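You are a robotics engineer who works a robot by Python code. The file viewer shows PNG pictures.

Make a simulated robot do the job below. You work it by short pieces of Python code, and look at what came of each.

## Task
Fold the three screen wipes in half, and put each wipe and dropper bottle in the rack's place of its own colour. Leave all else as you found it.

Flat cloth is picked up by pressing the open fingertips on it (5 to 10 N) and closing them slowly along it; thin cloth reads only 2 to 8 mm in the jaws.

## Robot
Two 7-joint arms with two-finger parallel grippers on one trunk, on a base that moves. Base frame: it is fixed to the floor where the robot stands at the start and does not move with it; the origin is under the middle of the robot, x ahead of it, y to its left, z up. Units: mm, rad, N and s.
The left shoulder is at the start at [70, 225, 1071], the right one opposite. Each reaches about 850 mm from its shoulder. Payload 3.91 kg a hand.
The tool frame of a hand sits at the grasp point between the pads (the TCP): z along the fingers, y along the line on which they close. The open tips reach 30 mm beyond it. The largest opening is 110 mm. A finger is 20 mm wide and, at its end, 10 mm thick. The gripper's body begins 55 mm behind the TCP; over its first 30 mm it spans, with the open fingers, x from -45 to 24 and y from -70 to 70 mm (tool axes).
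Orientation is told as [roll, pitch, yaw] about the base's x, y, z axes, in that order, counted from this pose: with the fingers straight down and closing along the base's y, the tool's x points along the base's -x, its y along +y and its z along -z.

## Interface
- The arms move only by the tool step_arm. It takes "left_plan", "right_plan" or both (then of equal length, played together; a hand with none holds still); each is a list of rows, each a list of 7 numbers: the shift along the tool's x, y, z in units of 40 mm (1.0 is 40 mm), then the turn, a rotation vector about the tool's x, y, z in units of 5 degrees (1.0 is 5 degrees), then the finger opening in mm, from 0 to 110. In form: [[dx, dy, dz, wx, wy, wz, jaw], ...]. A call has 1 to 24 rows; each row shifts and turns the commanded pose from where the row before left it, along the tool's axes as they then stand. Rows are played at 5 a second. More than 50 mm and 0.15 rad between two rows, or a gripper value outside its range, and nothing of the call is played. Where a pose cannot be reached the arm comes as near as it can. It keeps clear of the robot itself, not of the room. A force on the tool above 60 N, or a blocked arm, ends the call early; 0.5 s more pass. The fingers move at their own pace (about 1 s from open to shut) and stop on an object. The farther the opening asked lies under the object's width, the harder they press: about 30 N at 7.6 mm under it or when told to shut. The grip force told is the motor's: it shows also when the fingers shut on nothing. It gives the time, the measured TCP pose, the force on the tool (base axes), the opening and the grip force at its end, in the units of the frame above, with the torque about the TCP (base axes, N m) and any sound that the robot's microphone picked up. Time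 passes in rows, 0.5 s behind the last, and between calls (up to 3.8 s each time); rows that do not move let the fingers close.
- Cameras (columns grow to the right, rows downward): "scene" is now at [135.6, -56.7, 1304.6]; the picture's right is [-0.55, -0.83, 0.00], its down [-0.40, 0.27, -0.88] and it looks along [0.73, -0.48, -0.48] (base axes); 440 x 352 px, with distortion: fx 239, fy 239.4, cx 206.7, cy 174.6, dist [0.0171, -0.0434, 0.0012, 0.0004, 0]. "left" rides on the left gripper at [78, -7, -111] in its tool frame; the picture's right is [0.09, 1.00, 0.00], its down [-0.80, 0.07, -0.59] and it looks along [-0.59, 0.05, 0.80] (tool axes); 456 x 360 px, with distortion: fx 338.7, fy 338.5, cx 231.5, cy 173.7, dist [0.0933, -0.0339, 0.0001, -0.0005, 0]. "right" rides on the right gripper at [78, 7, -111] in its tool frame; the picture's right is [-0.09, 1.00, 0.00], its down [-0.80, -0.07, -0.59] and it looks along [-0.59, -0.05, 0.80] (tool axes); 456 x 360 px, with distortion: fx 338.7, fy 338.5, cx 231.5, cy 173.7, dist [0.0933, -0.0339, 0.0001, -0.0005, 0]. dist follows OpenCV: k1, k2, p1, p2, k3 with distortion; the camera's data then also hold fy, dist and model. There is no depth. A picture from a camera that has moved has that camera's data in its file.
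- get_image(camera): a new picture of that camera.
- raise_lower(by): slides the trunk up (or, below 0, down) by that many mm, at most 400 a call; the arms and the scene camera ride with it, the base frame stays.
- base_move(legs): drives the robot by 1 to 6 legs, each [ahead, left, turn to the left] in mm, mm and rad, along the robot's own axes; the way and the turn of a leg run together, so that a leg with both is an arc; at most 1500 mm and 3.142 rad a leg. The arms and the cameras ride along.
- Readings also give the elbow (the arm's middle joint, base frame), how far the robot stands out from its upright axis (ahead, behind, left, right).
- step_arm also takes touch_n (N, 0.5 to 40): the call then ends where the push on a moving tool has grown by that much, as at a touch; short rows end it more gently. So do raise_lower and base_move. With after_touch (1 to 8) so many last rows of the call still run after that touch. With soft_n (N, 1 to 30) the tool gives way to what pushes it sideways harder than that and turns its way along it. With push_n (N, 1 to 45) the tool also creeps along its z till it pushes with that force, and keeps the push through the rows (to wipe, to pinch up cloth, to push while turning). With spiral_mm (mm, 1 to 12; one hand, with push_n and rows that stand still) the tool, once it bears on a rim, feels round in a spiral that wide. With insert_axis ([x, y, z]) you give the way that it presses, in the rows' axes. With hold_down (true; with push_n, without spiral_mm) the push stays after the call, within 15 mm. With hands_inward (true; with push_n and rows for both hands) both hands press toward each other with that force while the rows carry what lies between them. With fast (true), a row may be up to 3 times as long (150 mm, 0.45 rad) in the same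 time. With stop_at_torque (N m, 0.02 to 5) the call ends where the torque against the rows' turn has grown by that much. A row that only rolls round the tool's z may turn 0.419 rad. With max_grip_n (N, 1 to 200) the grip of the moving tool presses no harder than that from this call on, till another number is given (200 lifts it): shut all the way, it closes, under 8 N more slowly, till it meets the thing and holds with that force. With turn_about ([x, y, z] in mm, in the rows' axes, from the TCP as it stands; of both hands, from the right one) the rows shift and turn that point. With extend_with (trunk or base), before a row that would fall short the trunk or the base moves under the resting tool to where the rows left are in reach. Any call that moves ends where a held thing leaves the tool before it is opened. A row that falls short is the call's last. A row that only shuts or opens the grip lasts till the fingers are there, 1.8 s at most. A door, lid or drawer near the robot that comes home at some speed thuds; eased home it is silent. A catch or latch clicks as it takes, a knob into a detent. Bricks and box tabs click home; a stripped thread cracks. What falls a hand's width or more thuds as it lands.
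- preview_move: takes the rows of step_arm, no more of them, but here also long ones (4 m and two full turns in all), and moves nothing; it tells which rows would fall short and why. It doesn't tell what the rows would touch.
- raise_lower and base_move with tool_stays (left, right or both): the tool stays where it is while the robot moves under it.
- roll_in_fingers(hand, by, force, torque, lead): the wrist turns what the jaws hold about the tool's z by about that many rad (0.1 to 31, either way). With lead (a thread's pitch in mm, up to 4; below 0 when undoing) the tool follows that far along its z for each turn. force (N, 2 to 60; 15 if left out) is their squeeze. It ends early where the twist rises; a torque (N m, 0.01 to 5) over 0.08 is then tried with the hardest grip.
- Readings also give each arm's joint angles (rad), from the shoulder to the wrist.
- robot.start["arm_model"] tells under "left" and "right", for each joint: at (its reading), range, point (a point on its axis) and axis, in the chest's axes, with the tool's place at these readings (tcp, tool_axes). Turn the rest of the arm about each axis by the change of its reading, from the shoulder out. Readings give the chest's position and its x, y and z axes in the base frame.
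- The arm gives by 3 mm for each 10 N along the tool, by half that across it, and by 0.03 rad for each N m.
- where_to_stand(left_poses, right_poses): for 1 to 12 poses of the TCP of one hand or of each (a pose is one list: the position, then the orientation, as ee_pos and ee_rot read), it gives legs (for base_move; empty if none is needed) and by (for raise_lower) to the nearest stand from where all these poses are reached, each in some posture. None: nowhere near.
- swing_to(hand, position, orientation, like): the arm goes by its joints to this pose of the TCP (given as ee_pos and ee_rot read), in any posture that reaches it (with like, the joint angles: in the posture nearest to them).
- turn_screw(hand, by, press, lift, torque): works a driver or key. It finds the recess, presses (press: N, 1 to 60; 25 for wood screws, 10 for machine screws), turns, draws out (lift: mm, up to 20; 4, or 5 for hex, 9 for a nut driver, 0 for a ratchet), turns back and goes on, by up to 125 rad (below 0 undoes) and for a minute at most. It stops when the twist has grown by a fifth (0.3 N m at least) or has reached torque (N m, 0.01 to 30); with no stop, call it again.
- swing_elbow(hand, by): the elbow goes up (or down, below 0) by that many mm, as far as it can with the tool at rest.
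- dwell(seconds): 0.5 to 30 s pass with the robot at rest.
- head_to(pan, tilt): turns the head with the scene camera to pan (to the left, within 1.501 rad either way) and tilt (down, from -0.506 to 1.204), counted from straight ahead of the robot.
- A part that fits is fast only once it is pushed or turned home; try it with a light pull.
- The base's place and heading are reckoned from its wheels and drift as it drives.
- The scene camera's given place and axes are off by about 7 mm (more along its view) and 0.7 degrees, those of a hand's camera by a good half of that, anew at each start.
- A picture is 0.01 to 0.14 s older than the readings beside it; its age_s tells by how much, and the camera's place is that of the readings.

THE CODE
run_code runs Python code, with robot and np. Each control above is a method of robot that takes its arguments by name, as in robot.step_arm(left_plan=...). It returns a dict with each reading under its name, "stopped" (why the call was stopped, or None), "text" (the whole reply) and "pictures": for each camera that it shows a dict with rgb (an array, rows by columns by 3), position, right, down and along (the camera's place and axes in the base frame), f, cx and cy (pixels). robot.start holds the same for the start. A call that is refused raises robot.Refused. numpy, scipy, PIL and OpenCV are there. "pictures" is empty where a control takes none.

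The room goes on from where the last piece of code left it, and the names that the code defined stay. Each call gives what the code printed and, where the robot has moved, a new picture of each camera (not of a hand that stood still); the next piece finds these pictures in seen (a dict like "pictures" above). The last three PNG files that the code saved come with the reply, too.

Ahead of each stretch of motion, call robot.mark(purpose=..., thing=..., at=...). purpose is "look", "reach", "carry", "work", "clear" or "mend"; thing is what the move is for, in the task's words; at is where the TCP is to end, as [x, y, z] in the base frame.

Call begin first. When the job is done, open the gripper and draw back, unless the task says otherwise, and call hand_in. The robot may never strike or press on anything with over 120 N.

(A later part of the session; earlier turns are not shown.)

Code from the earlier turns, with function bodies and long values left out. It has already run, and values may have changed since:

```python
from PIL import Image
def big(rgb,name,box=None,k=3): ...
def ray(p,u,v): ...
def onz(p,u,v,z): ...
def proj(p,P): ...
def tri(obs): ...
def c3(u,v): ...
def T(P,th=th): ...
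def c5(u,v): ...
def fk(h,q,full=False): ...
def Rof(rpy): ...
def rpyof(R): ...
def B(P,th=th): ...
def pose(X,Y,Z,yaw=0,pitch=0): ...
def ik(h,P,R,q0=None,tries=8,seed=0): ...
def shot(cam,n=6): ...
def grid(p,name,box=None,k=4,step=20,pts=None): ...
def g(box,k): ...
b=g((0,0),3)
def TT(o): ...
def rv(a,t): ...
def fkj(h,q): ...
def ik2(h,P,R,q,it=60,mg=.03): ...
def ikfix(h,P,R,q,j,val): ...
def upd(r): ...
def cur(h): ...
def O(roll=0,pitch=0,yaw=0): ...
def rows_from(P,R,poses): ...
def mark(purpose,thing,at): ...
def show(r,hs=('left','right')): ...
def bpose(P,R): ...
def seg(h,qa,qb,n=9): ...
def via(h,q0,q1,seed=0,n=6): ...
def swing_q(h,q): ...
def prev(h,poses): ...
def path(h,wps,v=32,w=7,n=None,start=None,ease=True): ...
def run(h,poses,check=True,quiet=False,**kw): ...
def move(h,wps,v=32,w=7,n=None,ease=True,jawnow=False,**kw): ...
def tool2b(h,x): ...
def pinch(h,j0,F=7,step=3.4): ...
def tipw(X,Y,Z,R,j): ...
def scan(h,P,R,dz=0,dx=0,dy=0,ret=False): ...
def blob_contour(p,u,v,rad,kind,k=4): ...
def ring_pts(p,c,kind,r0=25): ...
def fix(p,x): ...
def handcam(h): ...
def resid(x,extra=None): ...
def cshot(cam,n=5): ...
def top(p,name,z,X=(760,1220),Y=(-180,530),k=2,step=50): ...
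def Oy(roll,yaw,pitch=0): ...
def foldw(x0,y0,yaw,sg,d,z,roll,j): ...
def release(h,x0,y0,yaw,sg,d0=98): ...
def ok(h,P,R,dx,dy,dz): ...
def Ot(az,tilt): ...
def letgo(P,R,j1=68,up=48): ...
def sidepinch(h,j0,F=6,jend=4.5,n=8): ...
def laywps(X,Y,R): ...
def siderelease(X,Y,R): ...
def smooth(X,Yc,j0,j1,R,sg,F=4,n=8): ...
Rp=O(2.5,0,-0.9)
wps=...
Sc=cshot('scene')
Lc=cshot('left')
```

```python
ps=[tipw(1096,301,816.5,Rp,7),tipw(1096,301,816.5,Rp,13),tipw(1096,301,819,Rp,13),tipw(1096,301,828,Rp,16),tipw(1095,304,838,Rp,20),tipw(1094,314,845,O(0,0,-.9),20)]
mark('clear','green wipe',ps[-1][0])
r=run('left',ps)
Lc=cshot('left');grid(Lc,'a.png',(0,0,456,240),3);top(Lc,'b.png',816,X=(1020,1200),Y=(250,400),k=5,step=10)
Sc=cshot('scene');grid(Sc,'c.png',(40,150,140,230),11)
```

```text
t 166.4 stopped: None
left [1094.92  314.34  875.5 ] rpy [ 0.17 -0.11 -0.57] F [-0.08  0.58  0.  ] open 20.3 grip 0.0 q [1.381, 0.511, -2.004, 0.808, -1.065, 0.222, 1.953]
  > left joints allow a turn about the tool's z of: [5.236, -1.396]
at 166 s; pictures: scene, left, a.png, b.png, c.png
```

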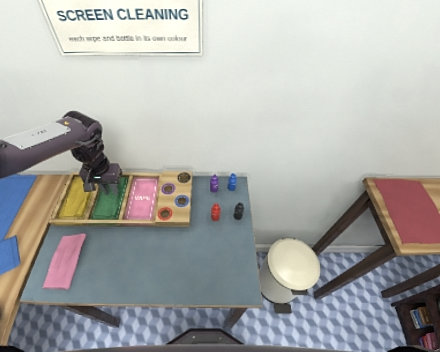

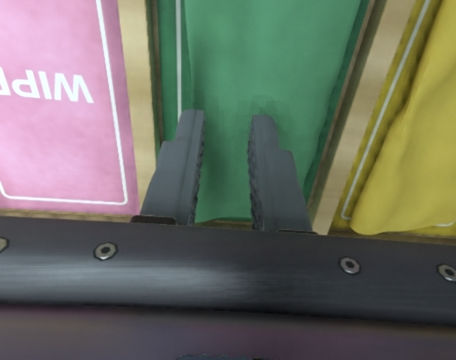

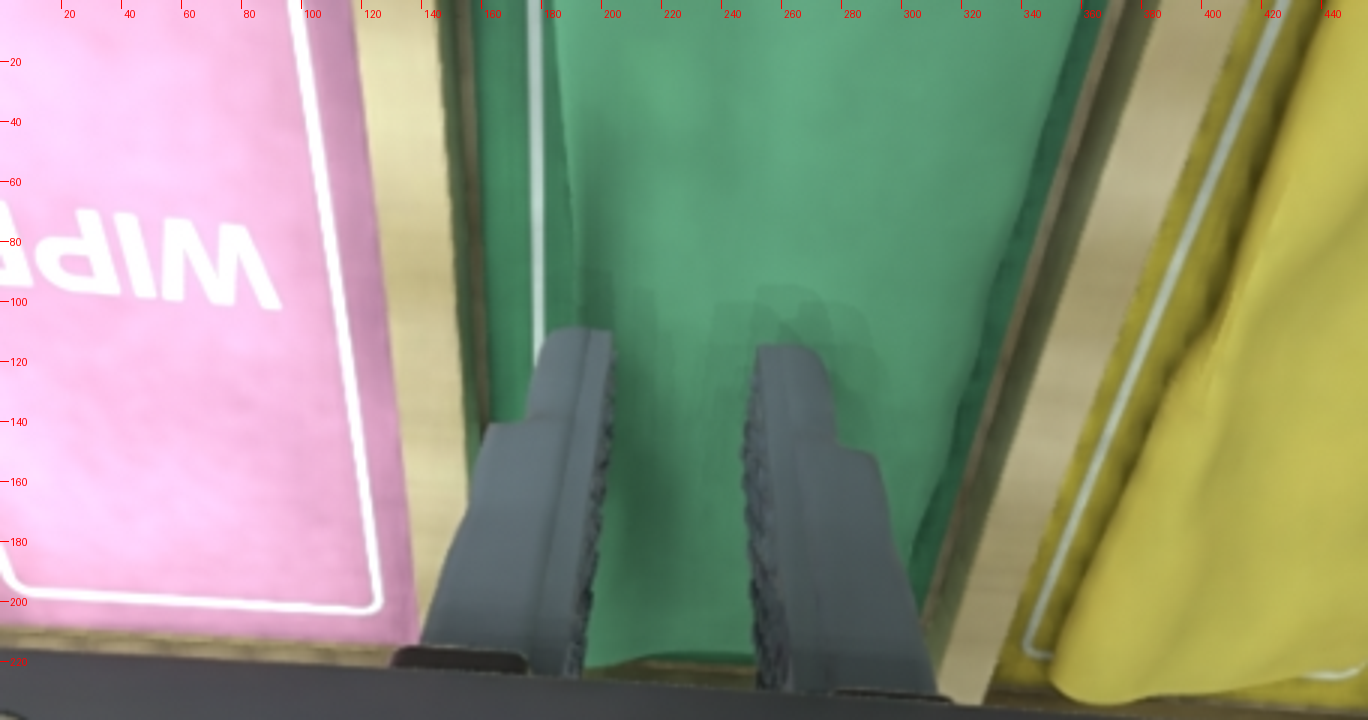

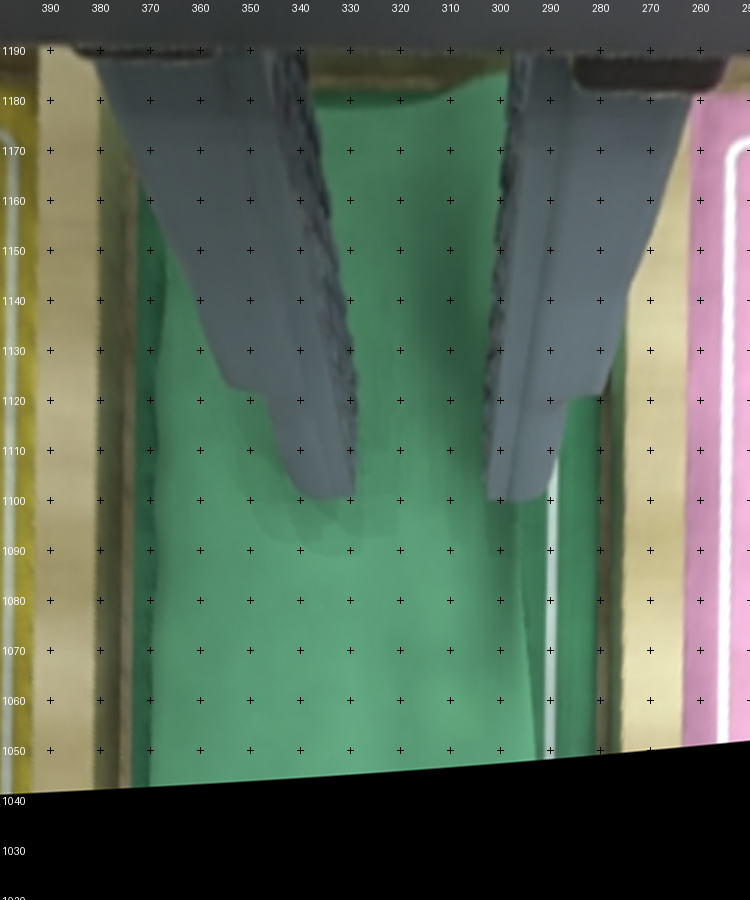

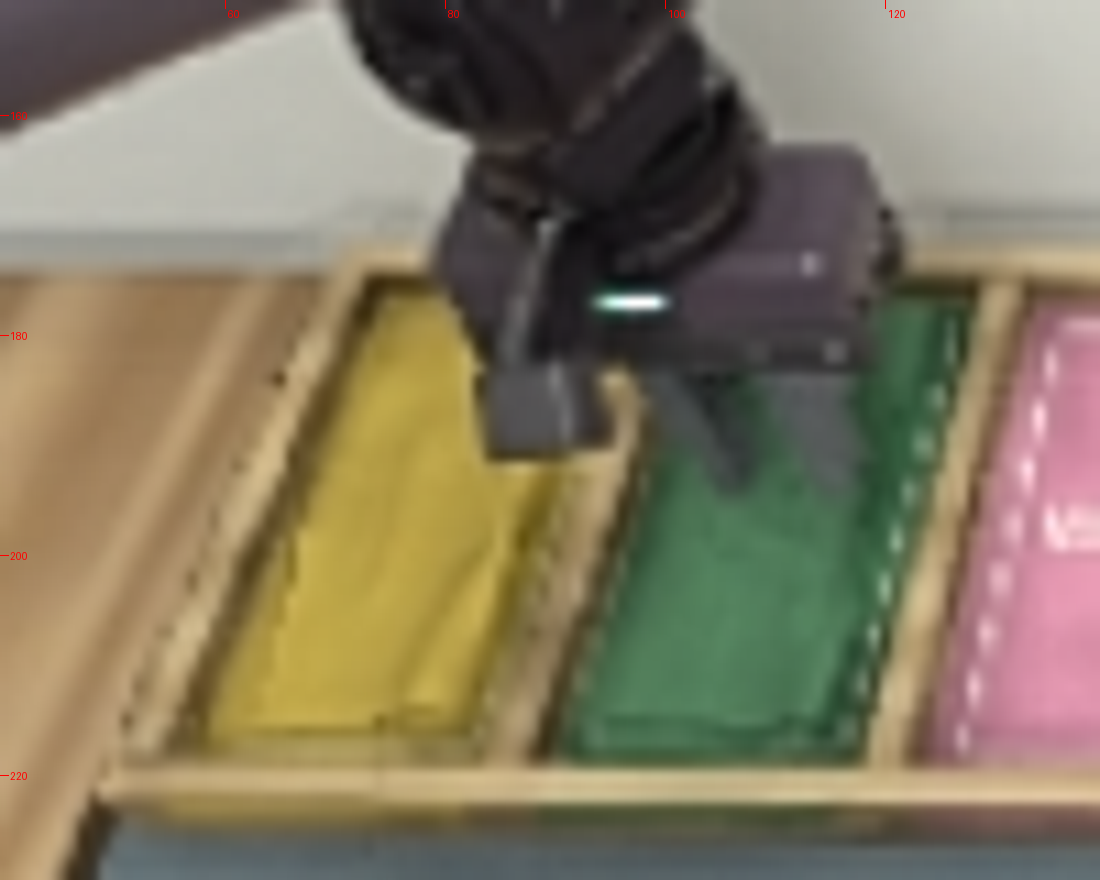

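```python
Rp=O(2.5,0,-0.3)
mark('reach','pink wipe',tipw(880,383,818,Rp,23)[0])
r=move('left',[tipw(1060,325,858,O(0,0,-.8),23),tipw(920,375,850,Rp,23),tipw(880,383,820,Rp,23)],v=32)
Lc=cshot('left');top(Lc,'a.png',805,X=(800,980),Y=(320,480),k=5,step=10)
Sc=cshot('scene');top(Sc,'b.png',814,X=(980,1210),Y=(140,510),k=3,step=20)
```

```text
t 169.5 stopped: None
left [877.26 381.42 848.4 ] rpy [ 2.29 -0.11 -0.23] F [-0.46  0.4  -0.2 ] open 23.1 grip 0.0 q [1.365, 1.213, -2.079, 1.717, -0.899, -0.204, 2.035]
  > left joints allow a turn about the tool's z of: [5.061, -1.047]
at 170 s; pictures: scene, left, a.png, b.png
```

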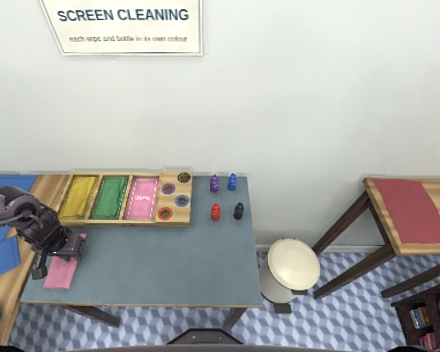

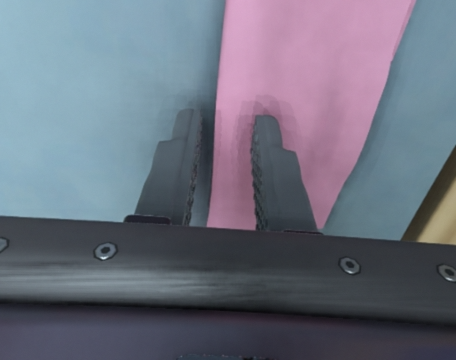

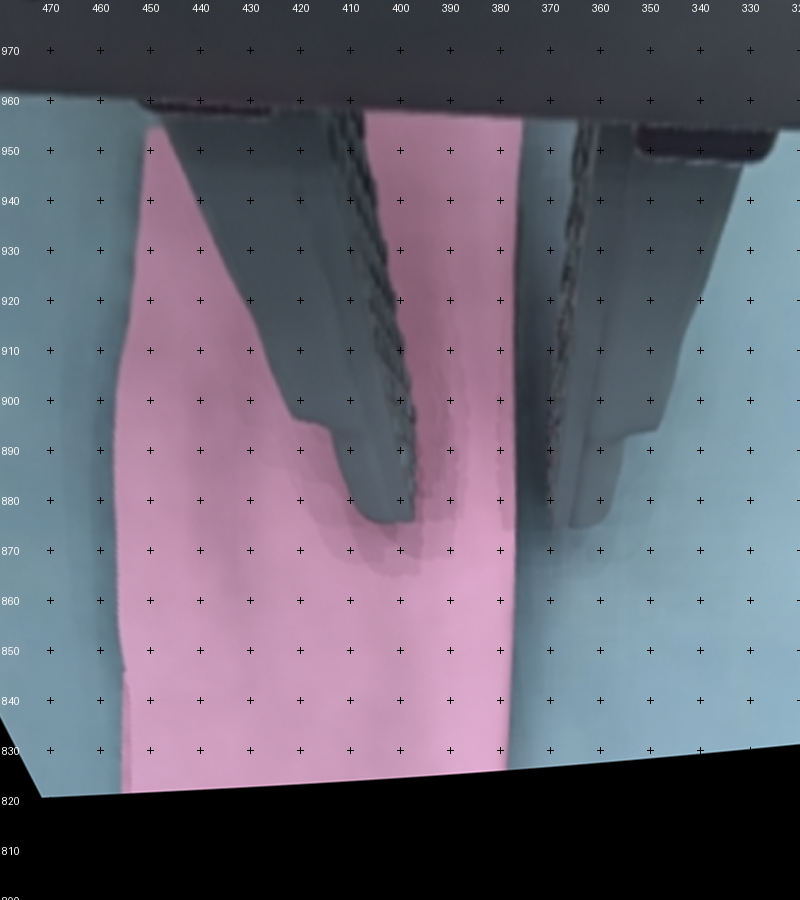

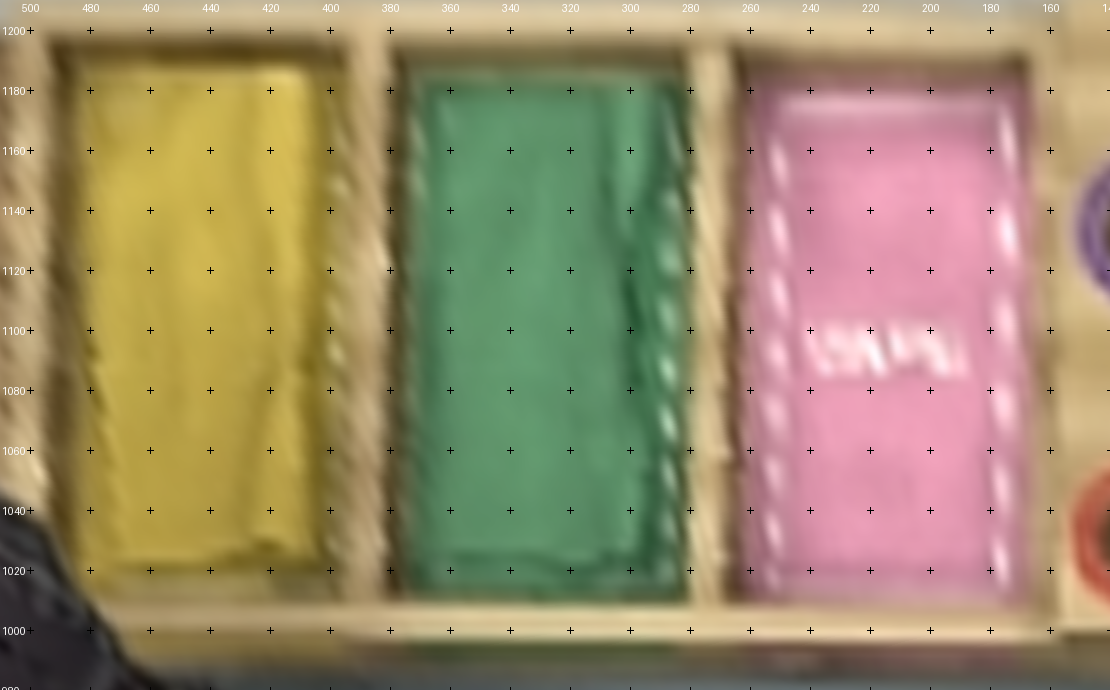

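```python
mark('reach','pink wipe',tipw(880,383.5,802,Rp,23)[0])
r=move('left',[tipw(880,383.5,812,Rp,23),tipw(880,383.5,796,Rp,23)],v=6,touch_n=4,ease=False)
mark('work','pink wipe',tipw(880,393,802,Rp,23)[0])
r=sidepinch('left',23,F=6,n=5)
Lc=cshot('left');grid(Lc,'a.png',(0,0,456,240),3)
if r['left_opening']>1.5:
    mark('carry','pink wipe',tipw(915,385,895,Rp,0)[0])
    r=move('left',[tipw(880,400,830,Rp,0),tipw(884,412,868,Rp,0),tipw(915,385,895,Rp,0)],v=16)
    Lc=cshot('left');grid(Lc,'b.png',(0,0,456,240),3)
    Sc=cshot('scene');grid(Sc,'c.png',(0,170,160,290),7)
```

```text
t 171.1 stopped: stopped in row 4 (left hand): the force on the tool changed by as much as was asked; the commanded pose now lies on the row's line, as far along as the tool got
left [880.07 382.41 831.7 ] rpy [ 2.29 -0.11 -0.23] F [-0.32 -1.03  0.7 ] open 23.0 grip 0.0 q [1.321, 1.173, -2.077, 1.662, -0.859, -0.195, 2.025]
  > left joints allow a turn about the tool's z of: [5.061, -1.047]
  > stopped in row 4 (left hand): the force on the tool changed by as much as was asked; the commanded pose now lies on the row's line, as far along as the tool got
t 173.4 stopped: None
left [881.57 389.44 830.8 ] rpy [ 2.35 -0.11 -0.4 ] F [-0.88 -3.68  6.6 ] open 2.2 grip 15.5 q [1.318, 1.182, -2.073, 1.644, -0.853, -0.182, 1.997]
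  > left joints allow a turn about the tool's z of: [5.061, -1.047]
t 175.9 stopped: None
left [915.57 386.94 924.1 ] rpy [ 2.64  0.   -0.34] F [-0.45 -0.24 -0.6 ] open 2.1 grip 15.3 q [1.484, 1.248, -1.934, 1.738, -1.154, -0.14, 2.042]
  > left joints allow a turn about the tool's z of: [5.061, -0.873]
at 176 s; pictures: scene, left, a.png, b.png, c.png
```

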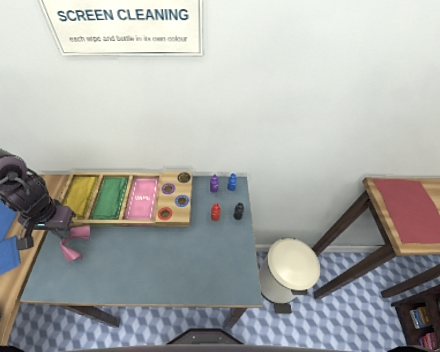

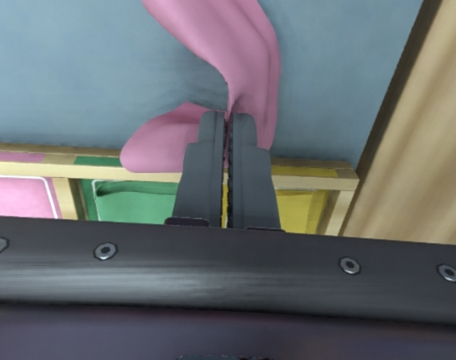

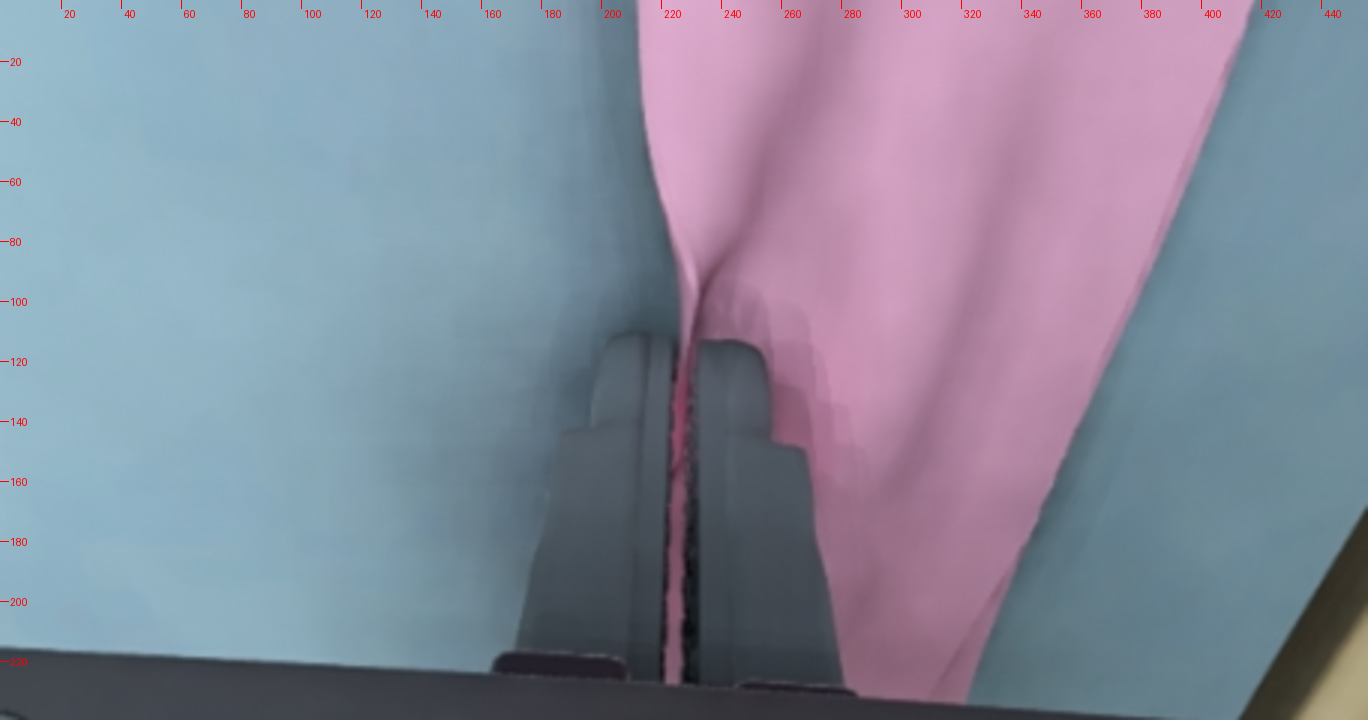

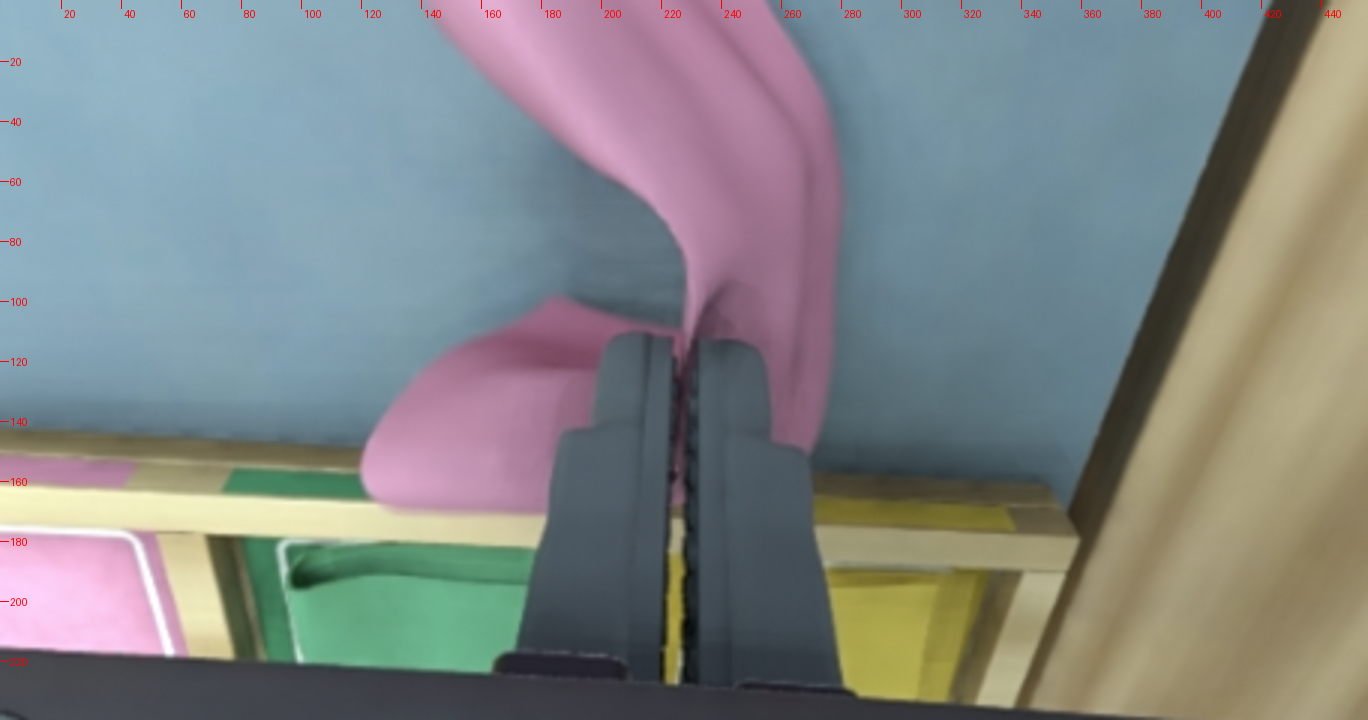

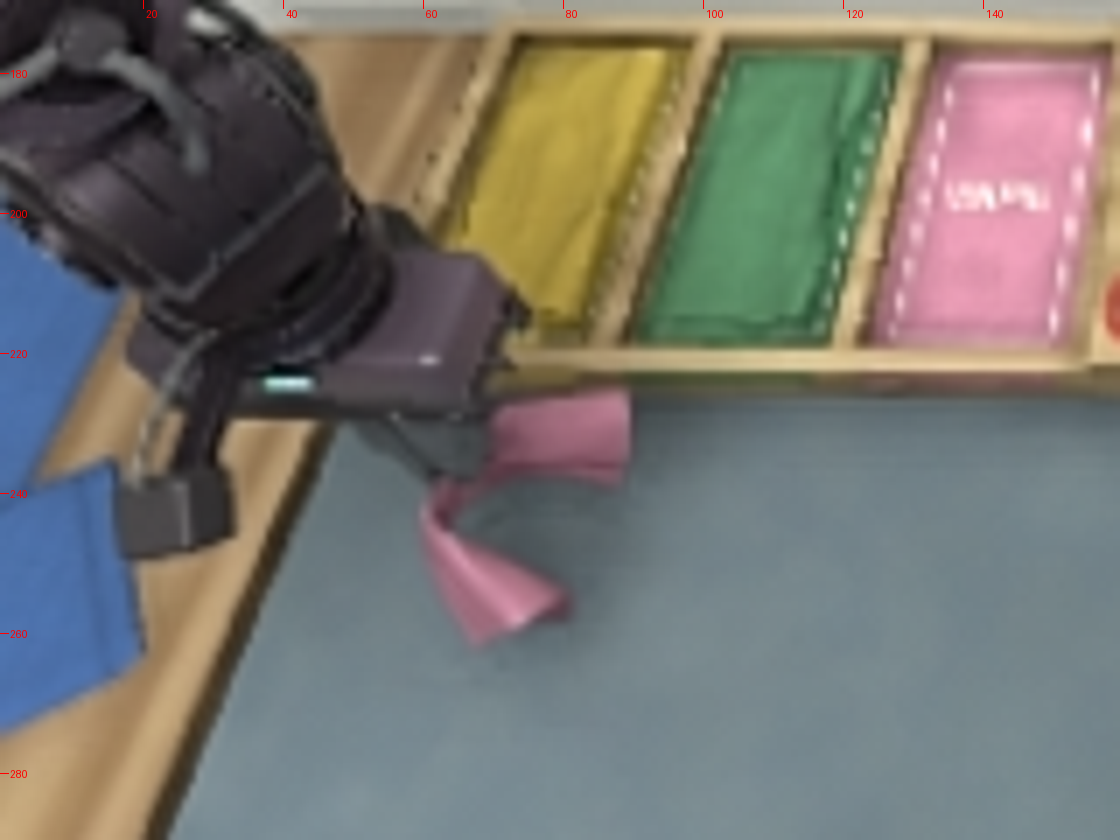

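```python
k7=g((0,170),7);P,R=cur('left');tip=P+30*R[:,2]
X_,e=TT([(Lc,*b(557,297)),(Sc,*k7(615,487))]);print('far open corner',X_-tip,e)
X_,e=TT([(Lc,*b(368,480)),(Sc,*k7(628,400))]);print('far spine end',X_-tip,e)
for n,u in dict(nearopen=(477,645),nearspine=(568,600)).items():
    o,d=ray(Sc,*k7(*u));o=T(o);d=T(d)
    print(n,[ (o+d*(z-o[2])/d[2]-tip).round() for z in (820,835,850,865,880)])
```

```text
far open corner [ 25.1  -24.35 -85.17] [1.3, 1.3]
far spine end [ 33.68 -54.01 -17.2 ] [2.5, 2.5]
nearopen [array([-48.,   8., -74.]), array([-53.,  -0., -59.]), array([-58.,  -9., -44.]), array([-63., -17., -29.]), array([-68., -26., -14.])]
nearspine [array([-29., -24., -74.]), array([-34., -32., -59.]), array([-39., -40., -44.]), array([-45., -48., -29.]), array([-50., -56., -14.])]
at 176 s; pictures: none, as the robot has not moved
```

```python
Rp=O(2.5,0,-0.9)
w1=[tipw(945,372,918,Rp,0),tipw(1020,345,924,Rp,0),tipw(1096,320,916,Rp,0)]
w2=[tipw(1096,308,896,Rp,0),tipw(1096,282,880,Rp,0),tipw(1096,254,858,Rp,0),tipw(1096,228,839,Rp,0)]
prev('left',w1+w2+[tipw(1096,190,814,Rp,0)])
mark('carry','pink wipe',w2[-1][0])
ps=path('left',w1,v=24);ps+=path('left',w2,v=11,start=ps[-1])
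r=run('left',ps)
Lc=cshot('left');grid(Lc,'a.png',(0,0,456,240),3)
Sc=cshot('scene');grid(Sc,'c.png',(70,150,190,240),10)
```

```text
every row is in reach
t 183.9 stopped: None
left [1094.06  225.72  868.6 ] rpy [ 2.58  0.11 -0.92] F [0.78 0.63 0.1 ] open 2.1 grip 15.4 q [1.344, 0.363, -1.929, 0.822, -1.122, 0.091, 2.084]
  > left joints allow a turn about the tool's z of: [5.411, -1.222]
at 184 s; pictures: scene, left, a.png, c.png
```

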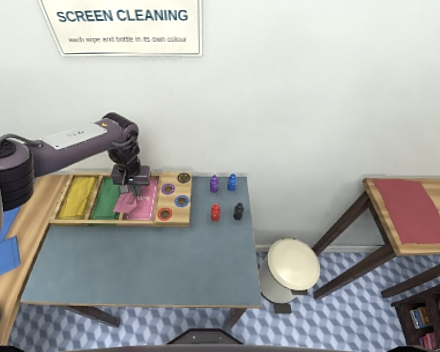

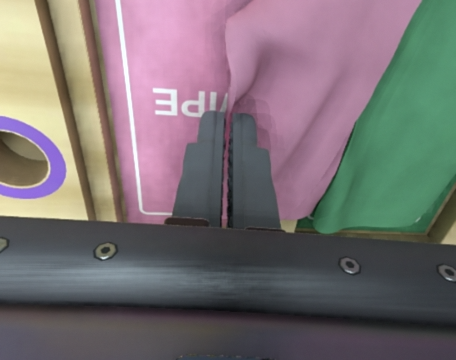

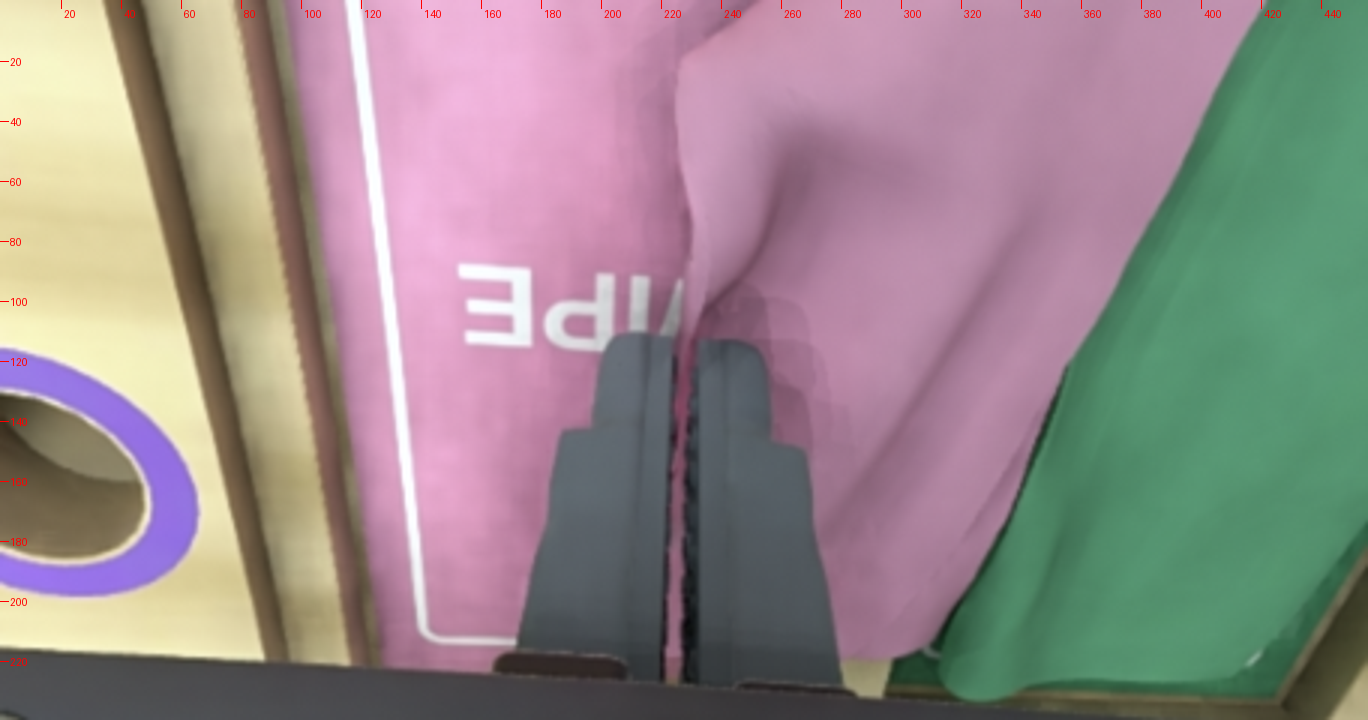

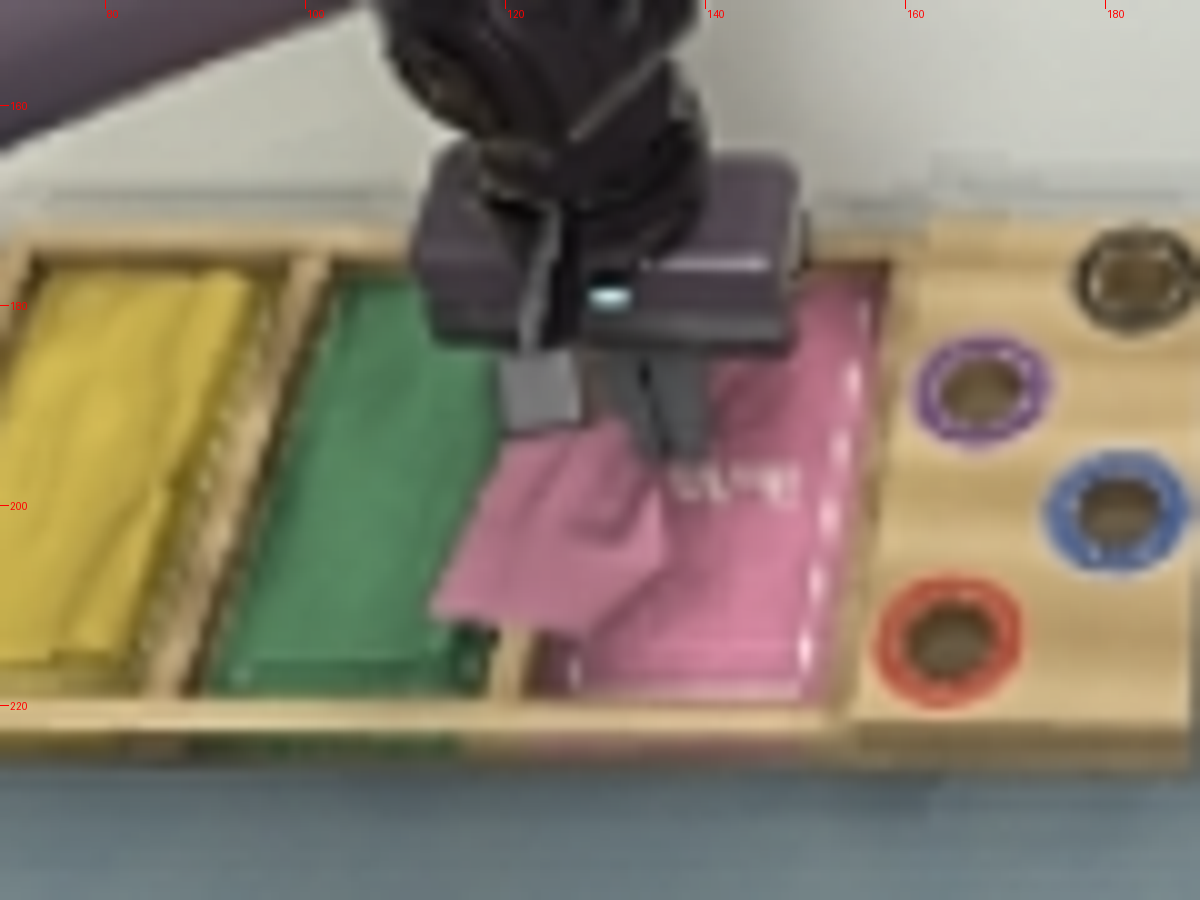

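```python
top(Lc,'a.png',830,X=(1020,1200),Y=(150,340),k=5,step=10)
Sc=cshot('scene',12);top(Sc,'b.png',828,X=(990,1200),Y=(150,380),k=4,step=20)
grid(Sc,'c.png',(108,188,148,224),26,step=10)
```

```text
at 184 s; pictures: a.png, b.png, c.png
```

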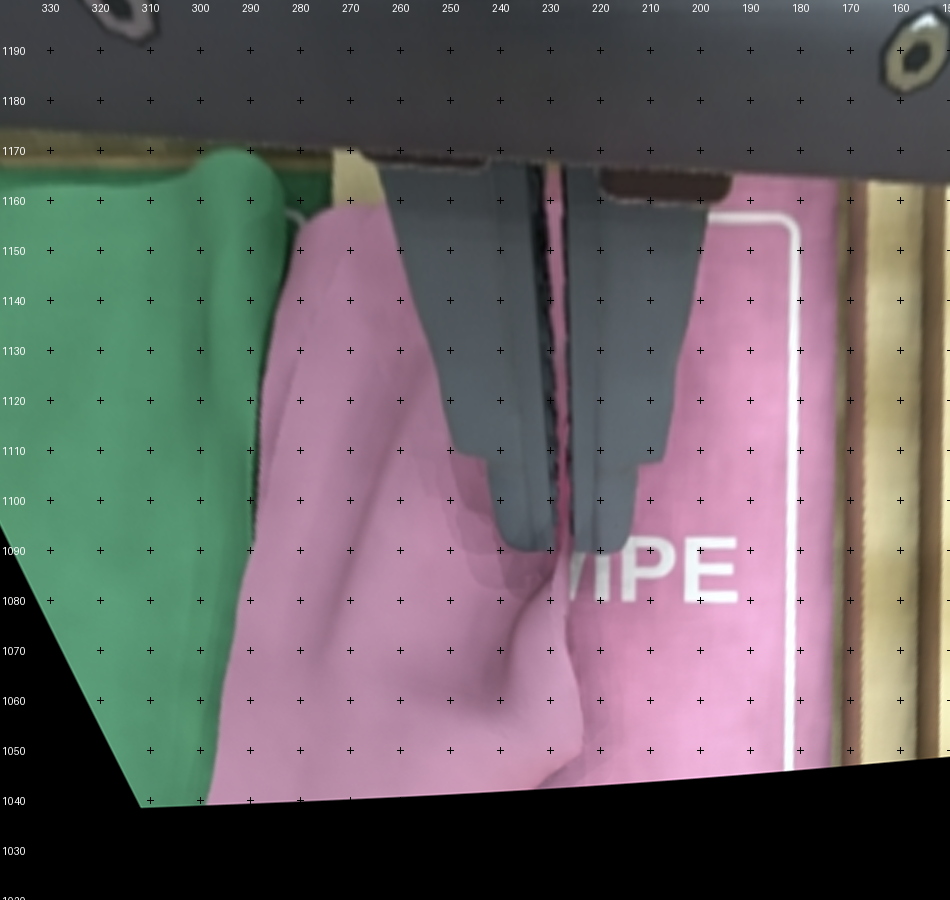

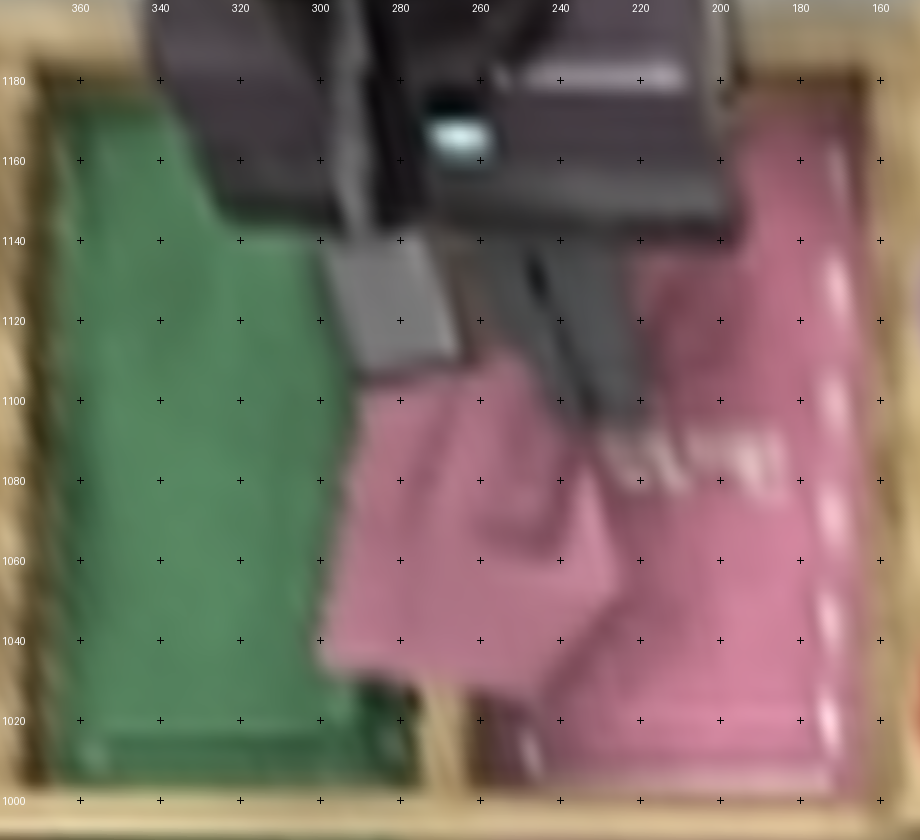

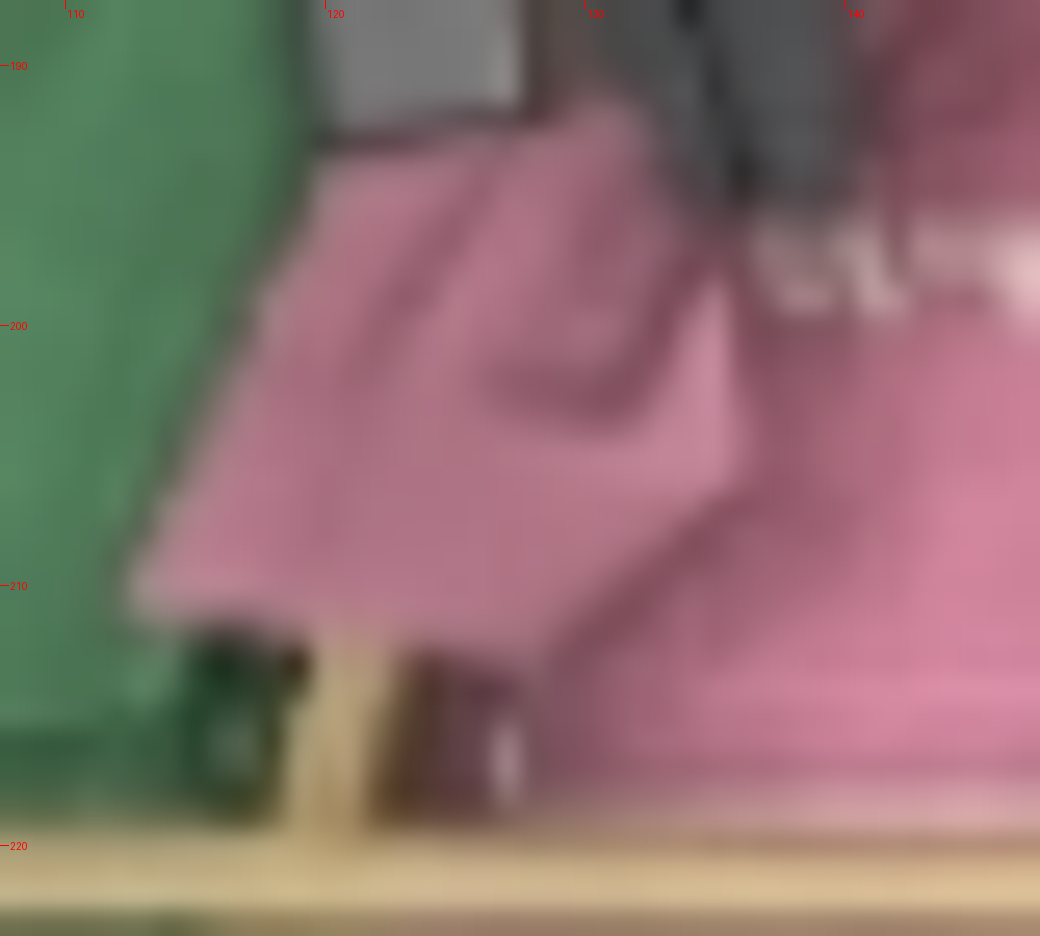

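```python
mark('mend','pink wipe',tipw(1098,227,857,Rp,0)[0])
r=move('left',[tipw(1098,227,857,Rp,0)],v=7)
Lc=cshot('left');grid(Lc,'a.png',(0,0,456,240),3)
Sc=cshot('scene',10);grid(Sc,'c.png',(100,176,160,224),18,step=10)
```

```text
t 185.4 stopped: None
left [1097.44  225.37  888.1 ] rpy [ 2.52  0.06 -0.92] F [ 0.05 -0.86 -0.8 ] open 2.1 grip 15.8 q [1.379, 0.38, -1.913, 0.855, -1.159, 0.087, 2.087]
  > left joints allow a turn about the tool's z of: [5.411, -1.047]
at 185 s; pictures: scene, left, a.png, c.png
```

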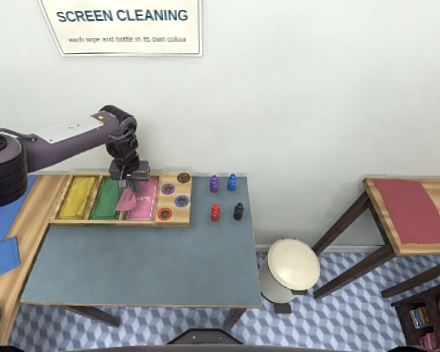

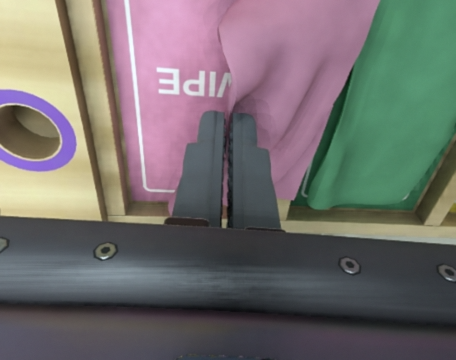

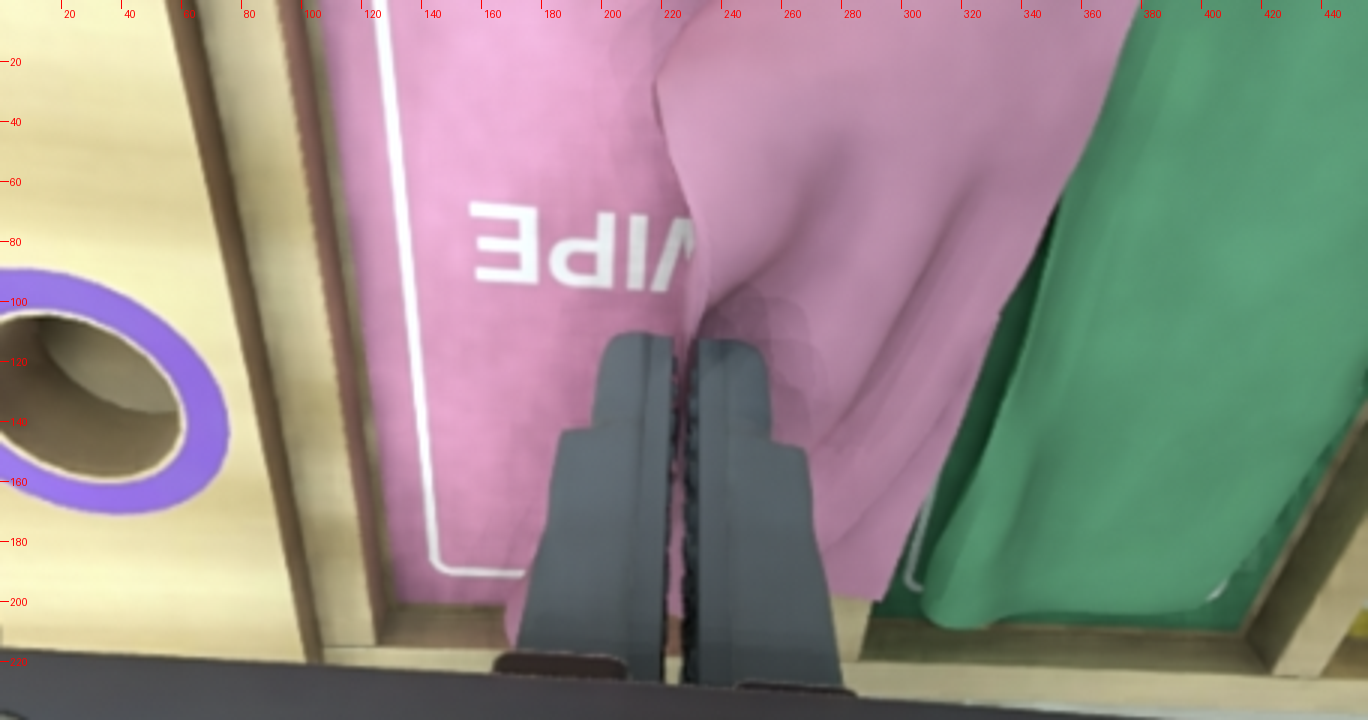

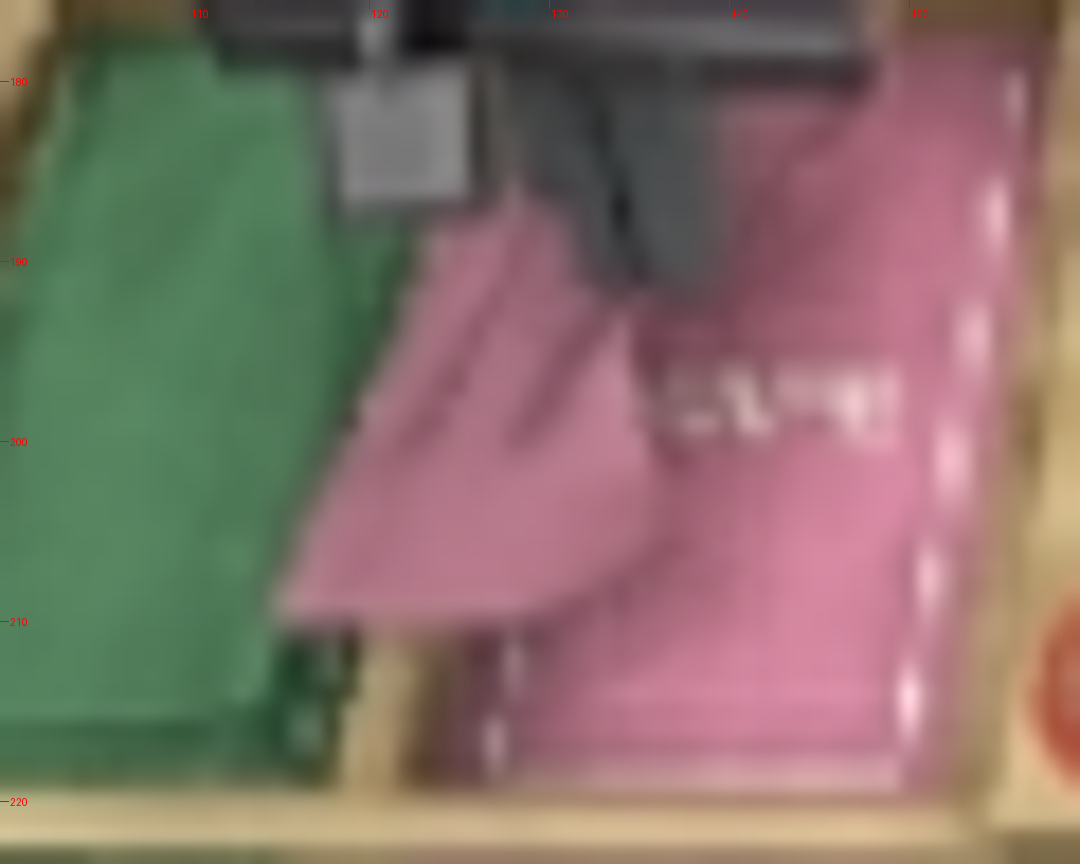

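```python
k18=g((100,176),18)
print('kink',TT([(Lc,*b(657,75)),(Sc,*k18(657,470))]))
print('edge notch',TT([(Lc,*b(1000,315)),(Sc,*k18(420,250))]))
for n,u in dict(nearopen=(275,608),bend=(540,612),low=(680,545)).items():
    o,d=ray(Sc,*k18(*u));o=T(o);d=T(d)
    print(n,[ (o+d*(z-o[2])/d[2]).round() for z in (812,822,832,842)])
top(Lc,'a.png',835,X=(1020,1200),Y=(150,340),k=5,step=10)
im=Lc['rgb'][0:130,180:330].astype(float);im=(im-im.mean((0,1)))*3+128;Image.fromarray(np.clip(im,0,255).astype('u1')).resize((1050,910),Image.BICUBIC).save('b.png')
im=Sc['rgb'][186:222,112:150].astype(float);im=(im-im.mean((0,1)))*2.5+128;Image.fromarray(np.clip(im,0,255).astype('u1')).resize((950,900),Image.BICUBIC).save('c.png')
```

```text
kink (array([1054.82,  220.43,  851.35]), [0.7, 0.7])
edge notch (array([1047.77,  240.95,  934.63]), [1.3, 1.3])
nearopen [array([1049.,  300.,  812.]), array([1043.,  296.,  822.]), array([1038.,  292.,  832.]), array([1032.,  288.,  842.])]
bend [array([1048.,  250.,  812.]), array([1042.,  246.,  822.]), array([1037.,  243.,  832.]), array([1031.,  239.,  842.])]
low [array([1063.,  226.,  812.]), array([1057.,  222.,  822.]), array([1051.,  219.,  832.]), array([1045.,  216.,  842.])]
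at 185 s; pictures: a.png, b.png, c.png
```

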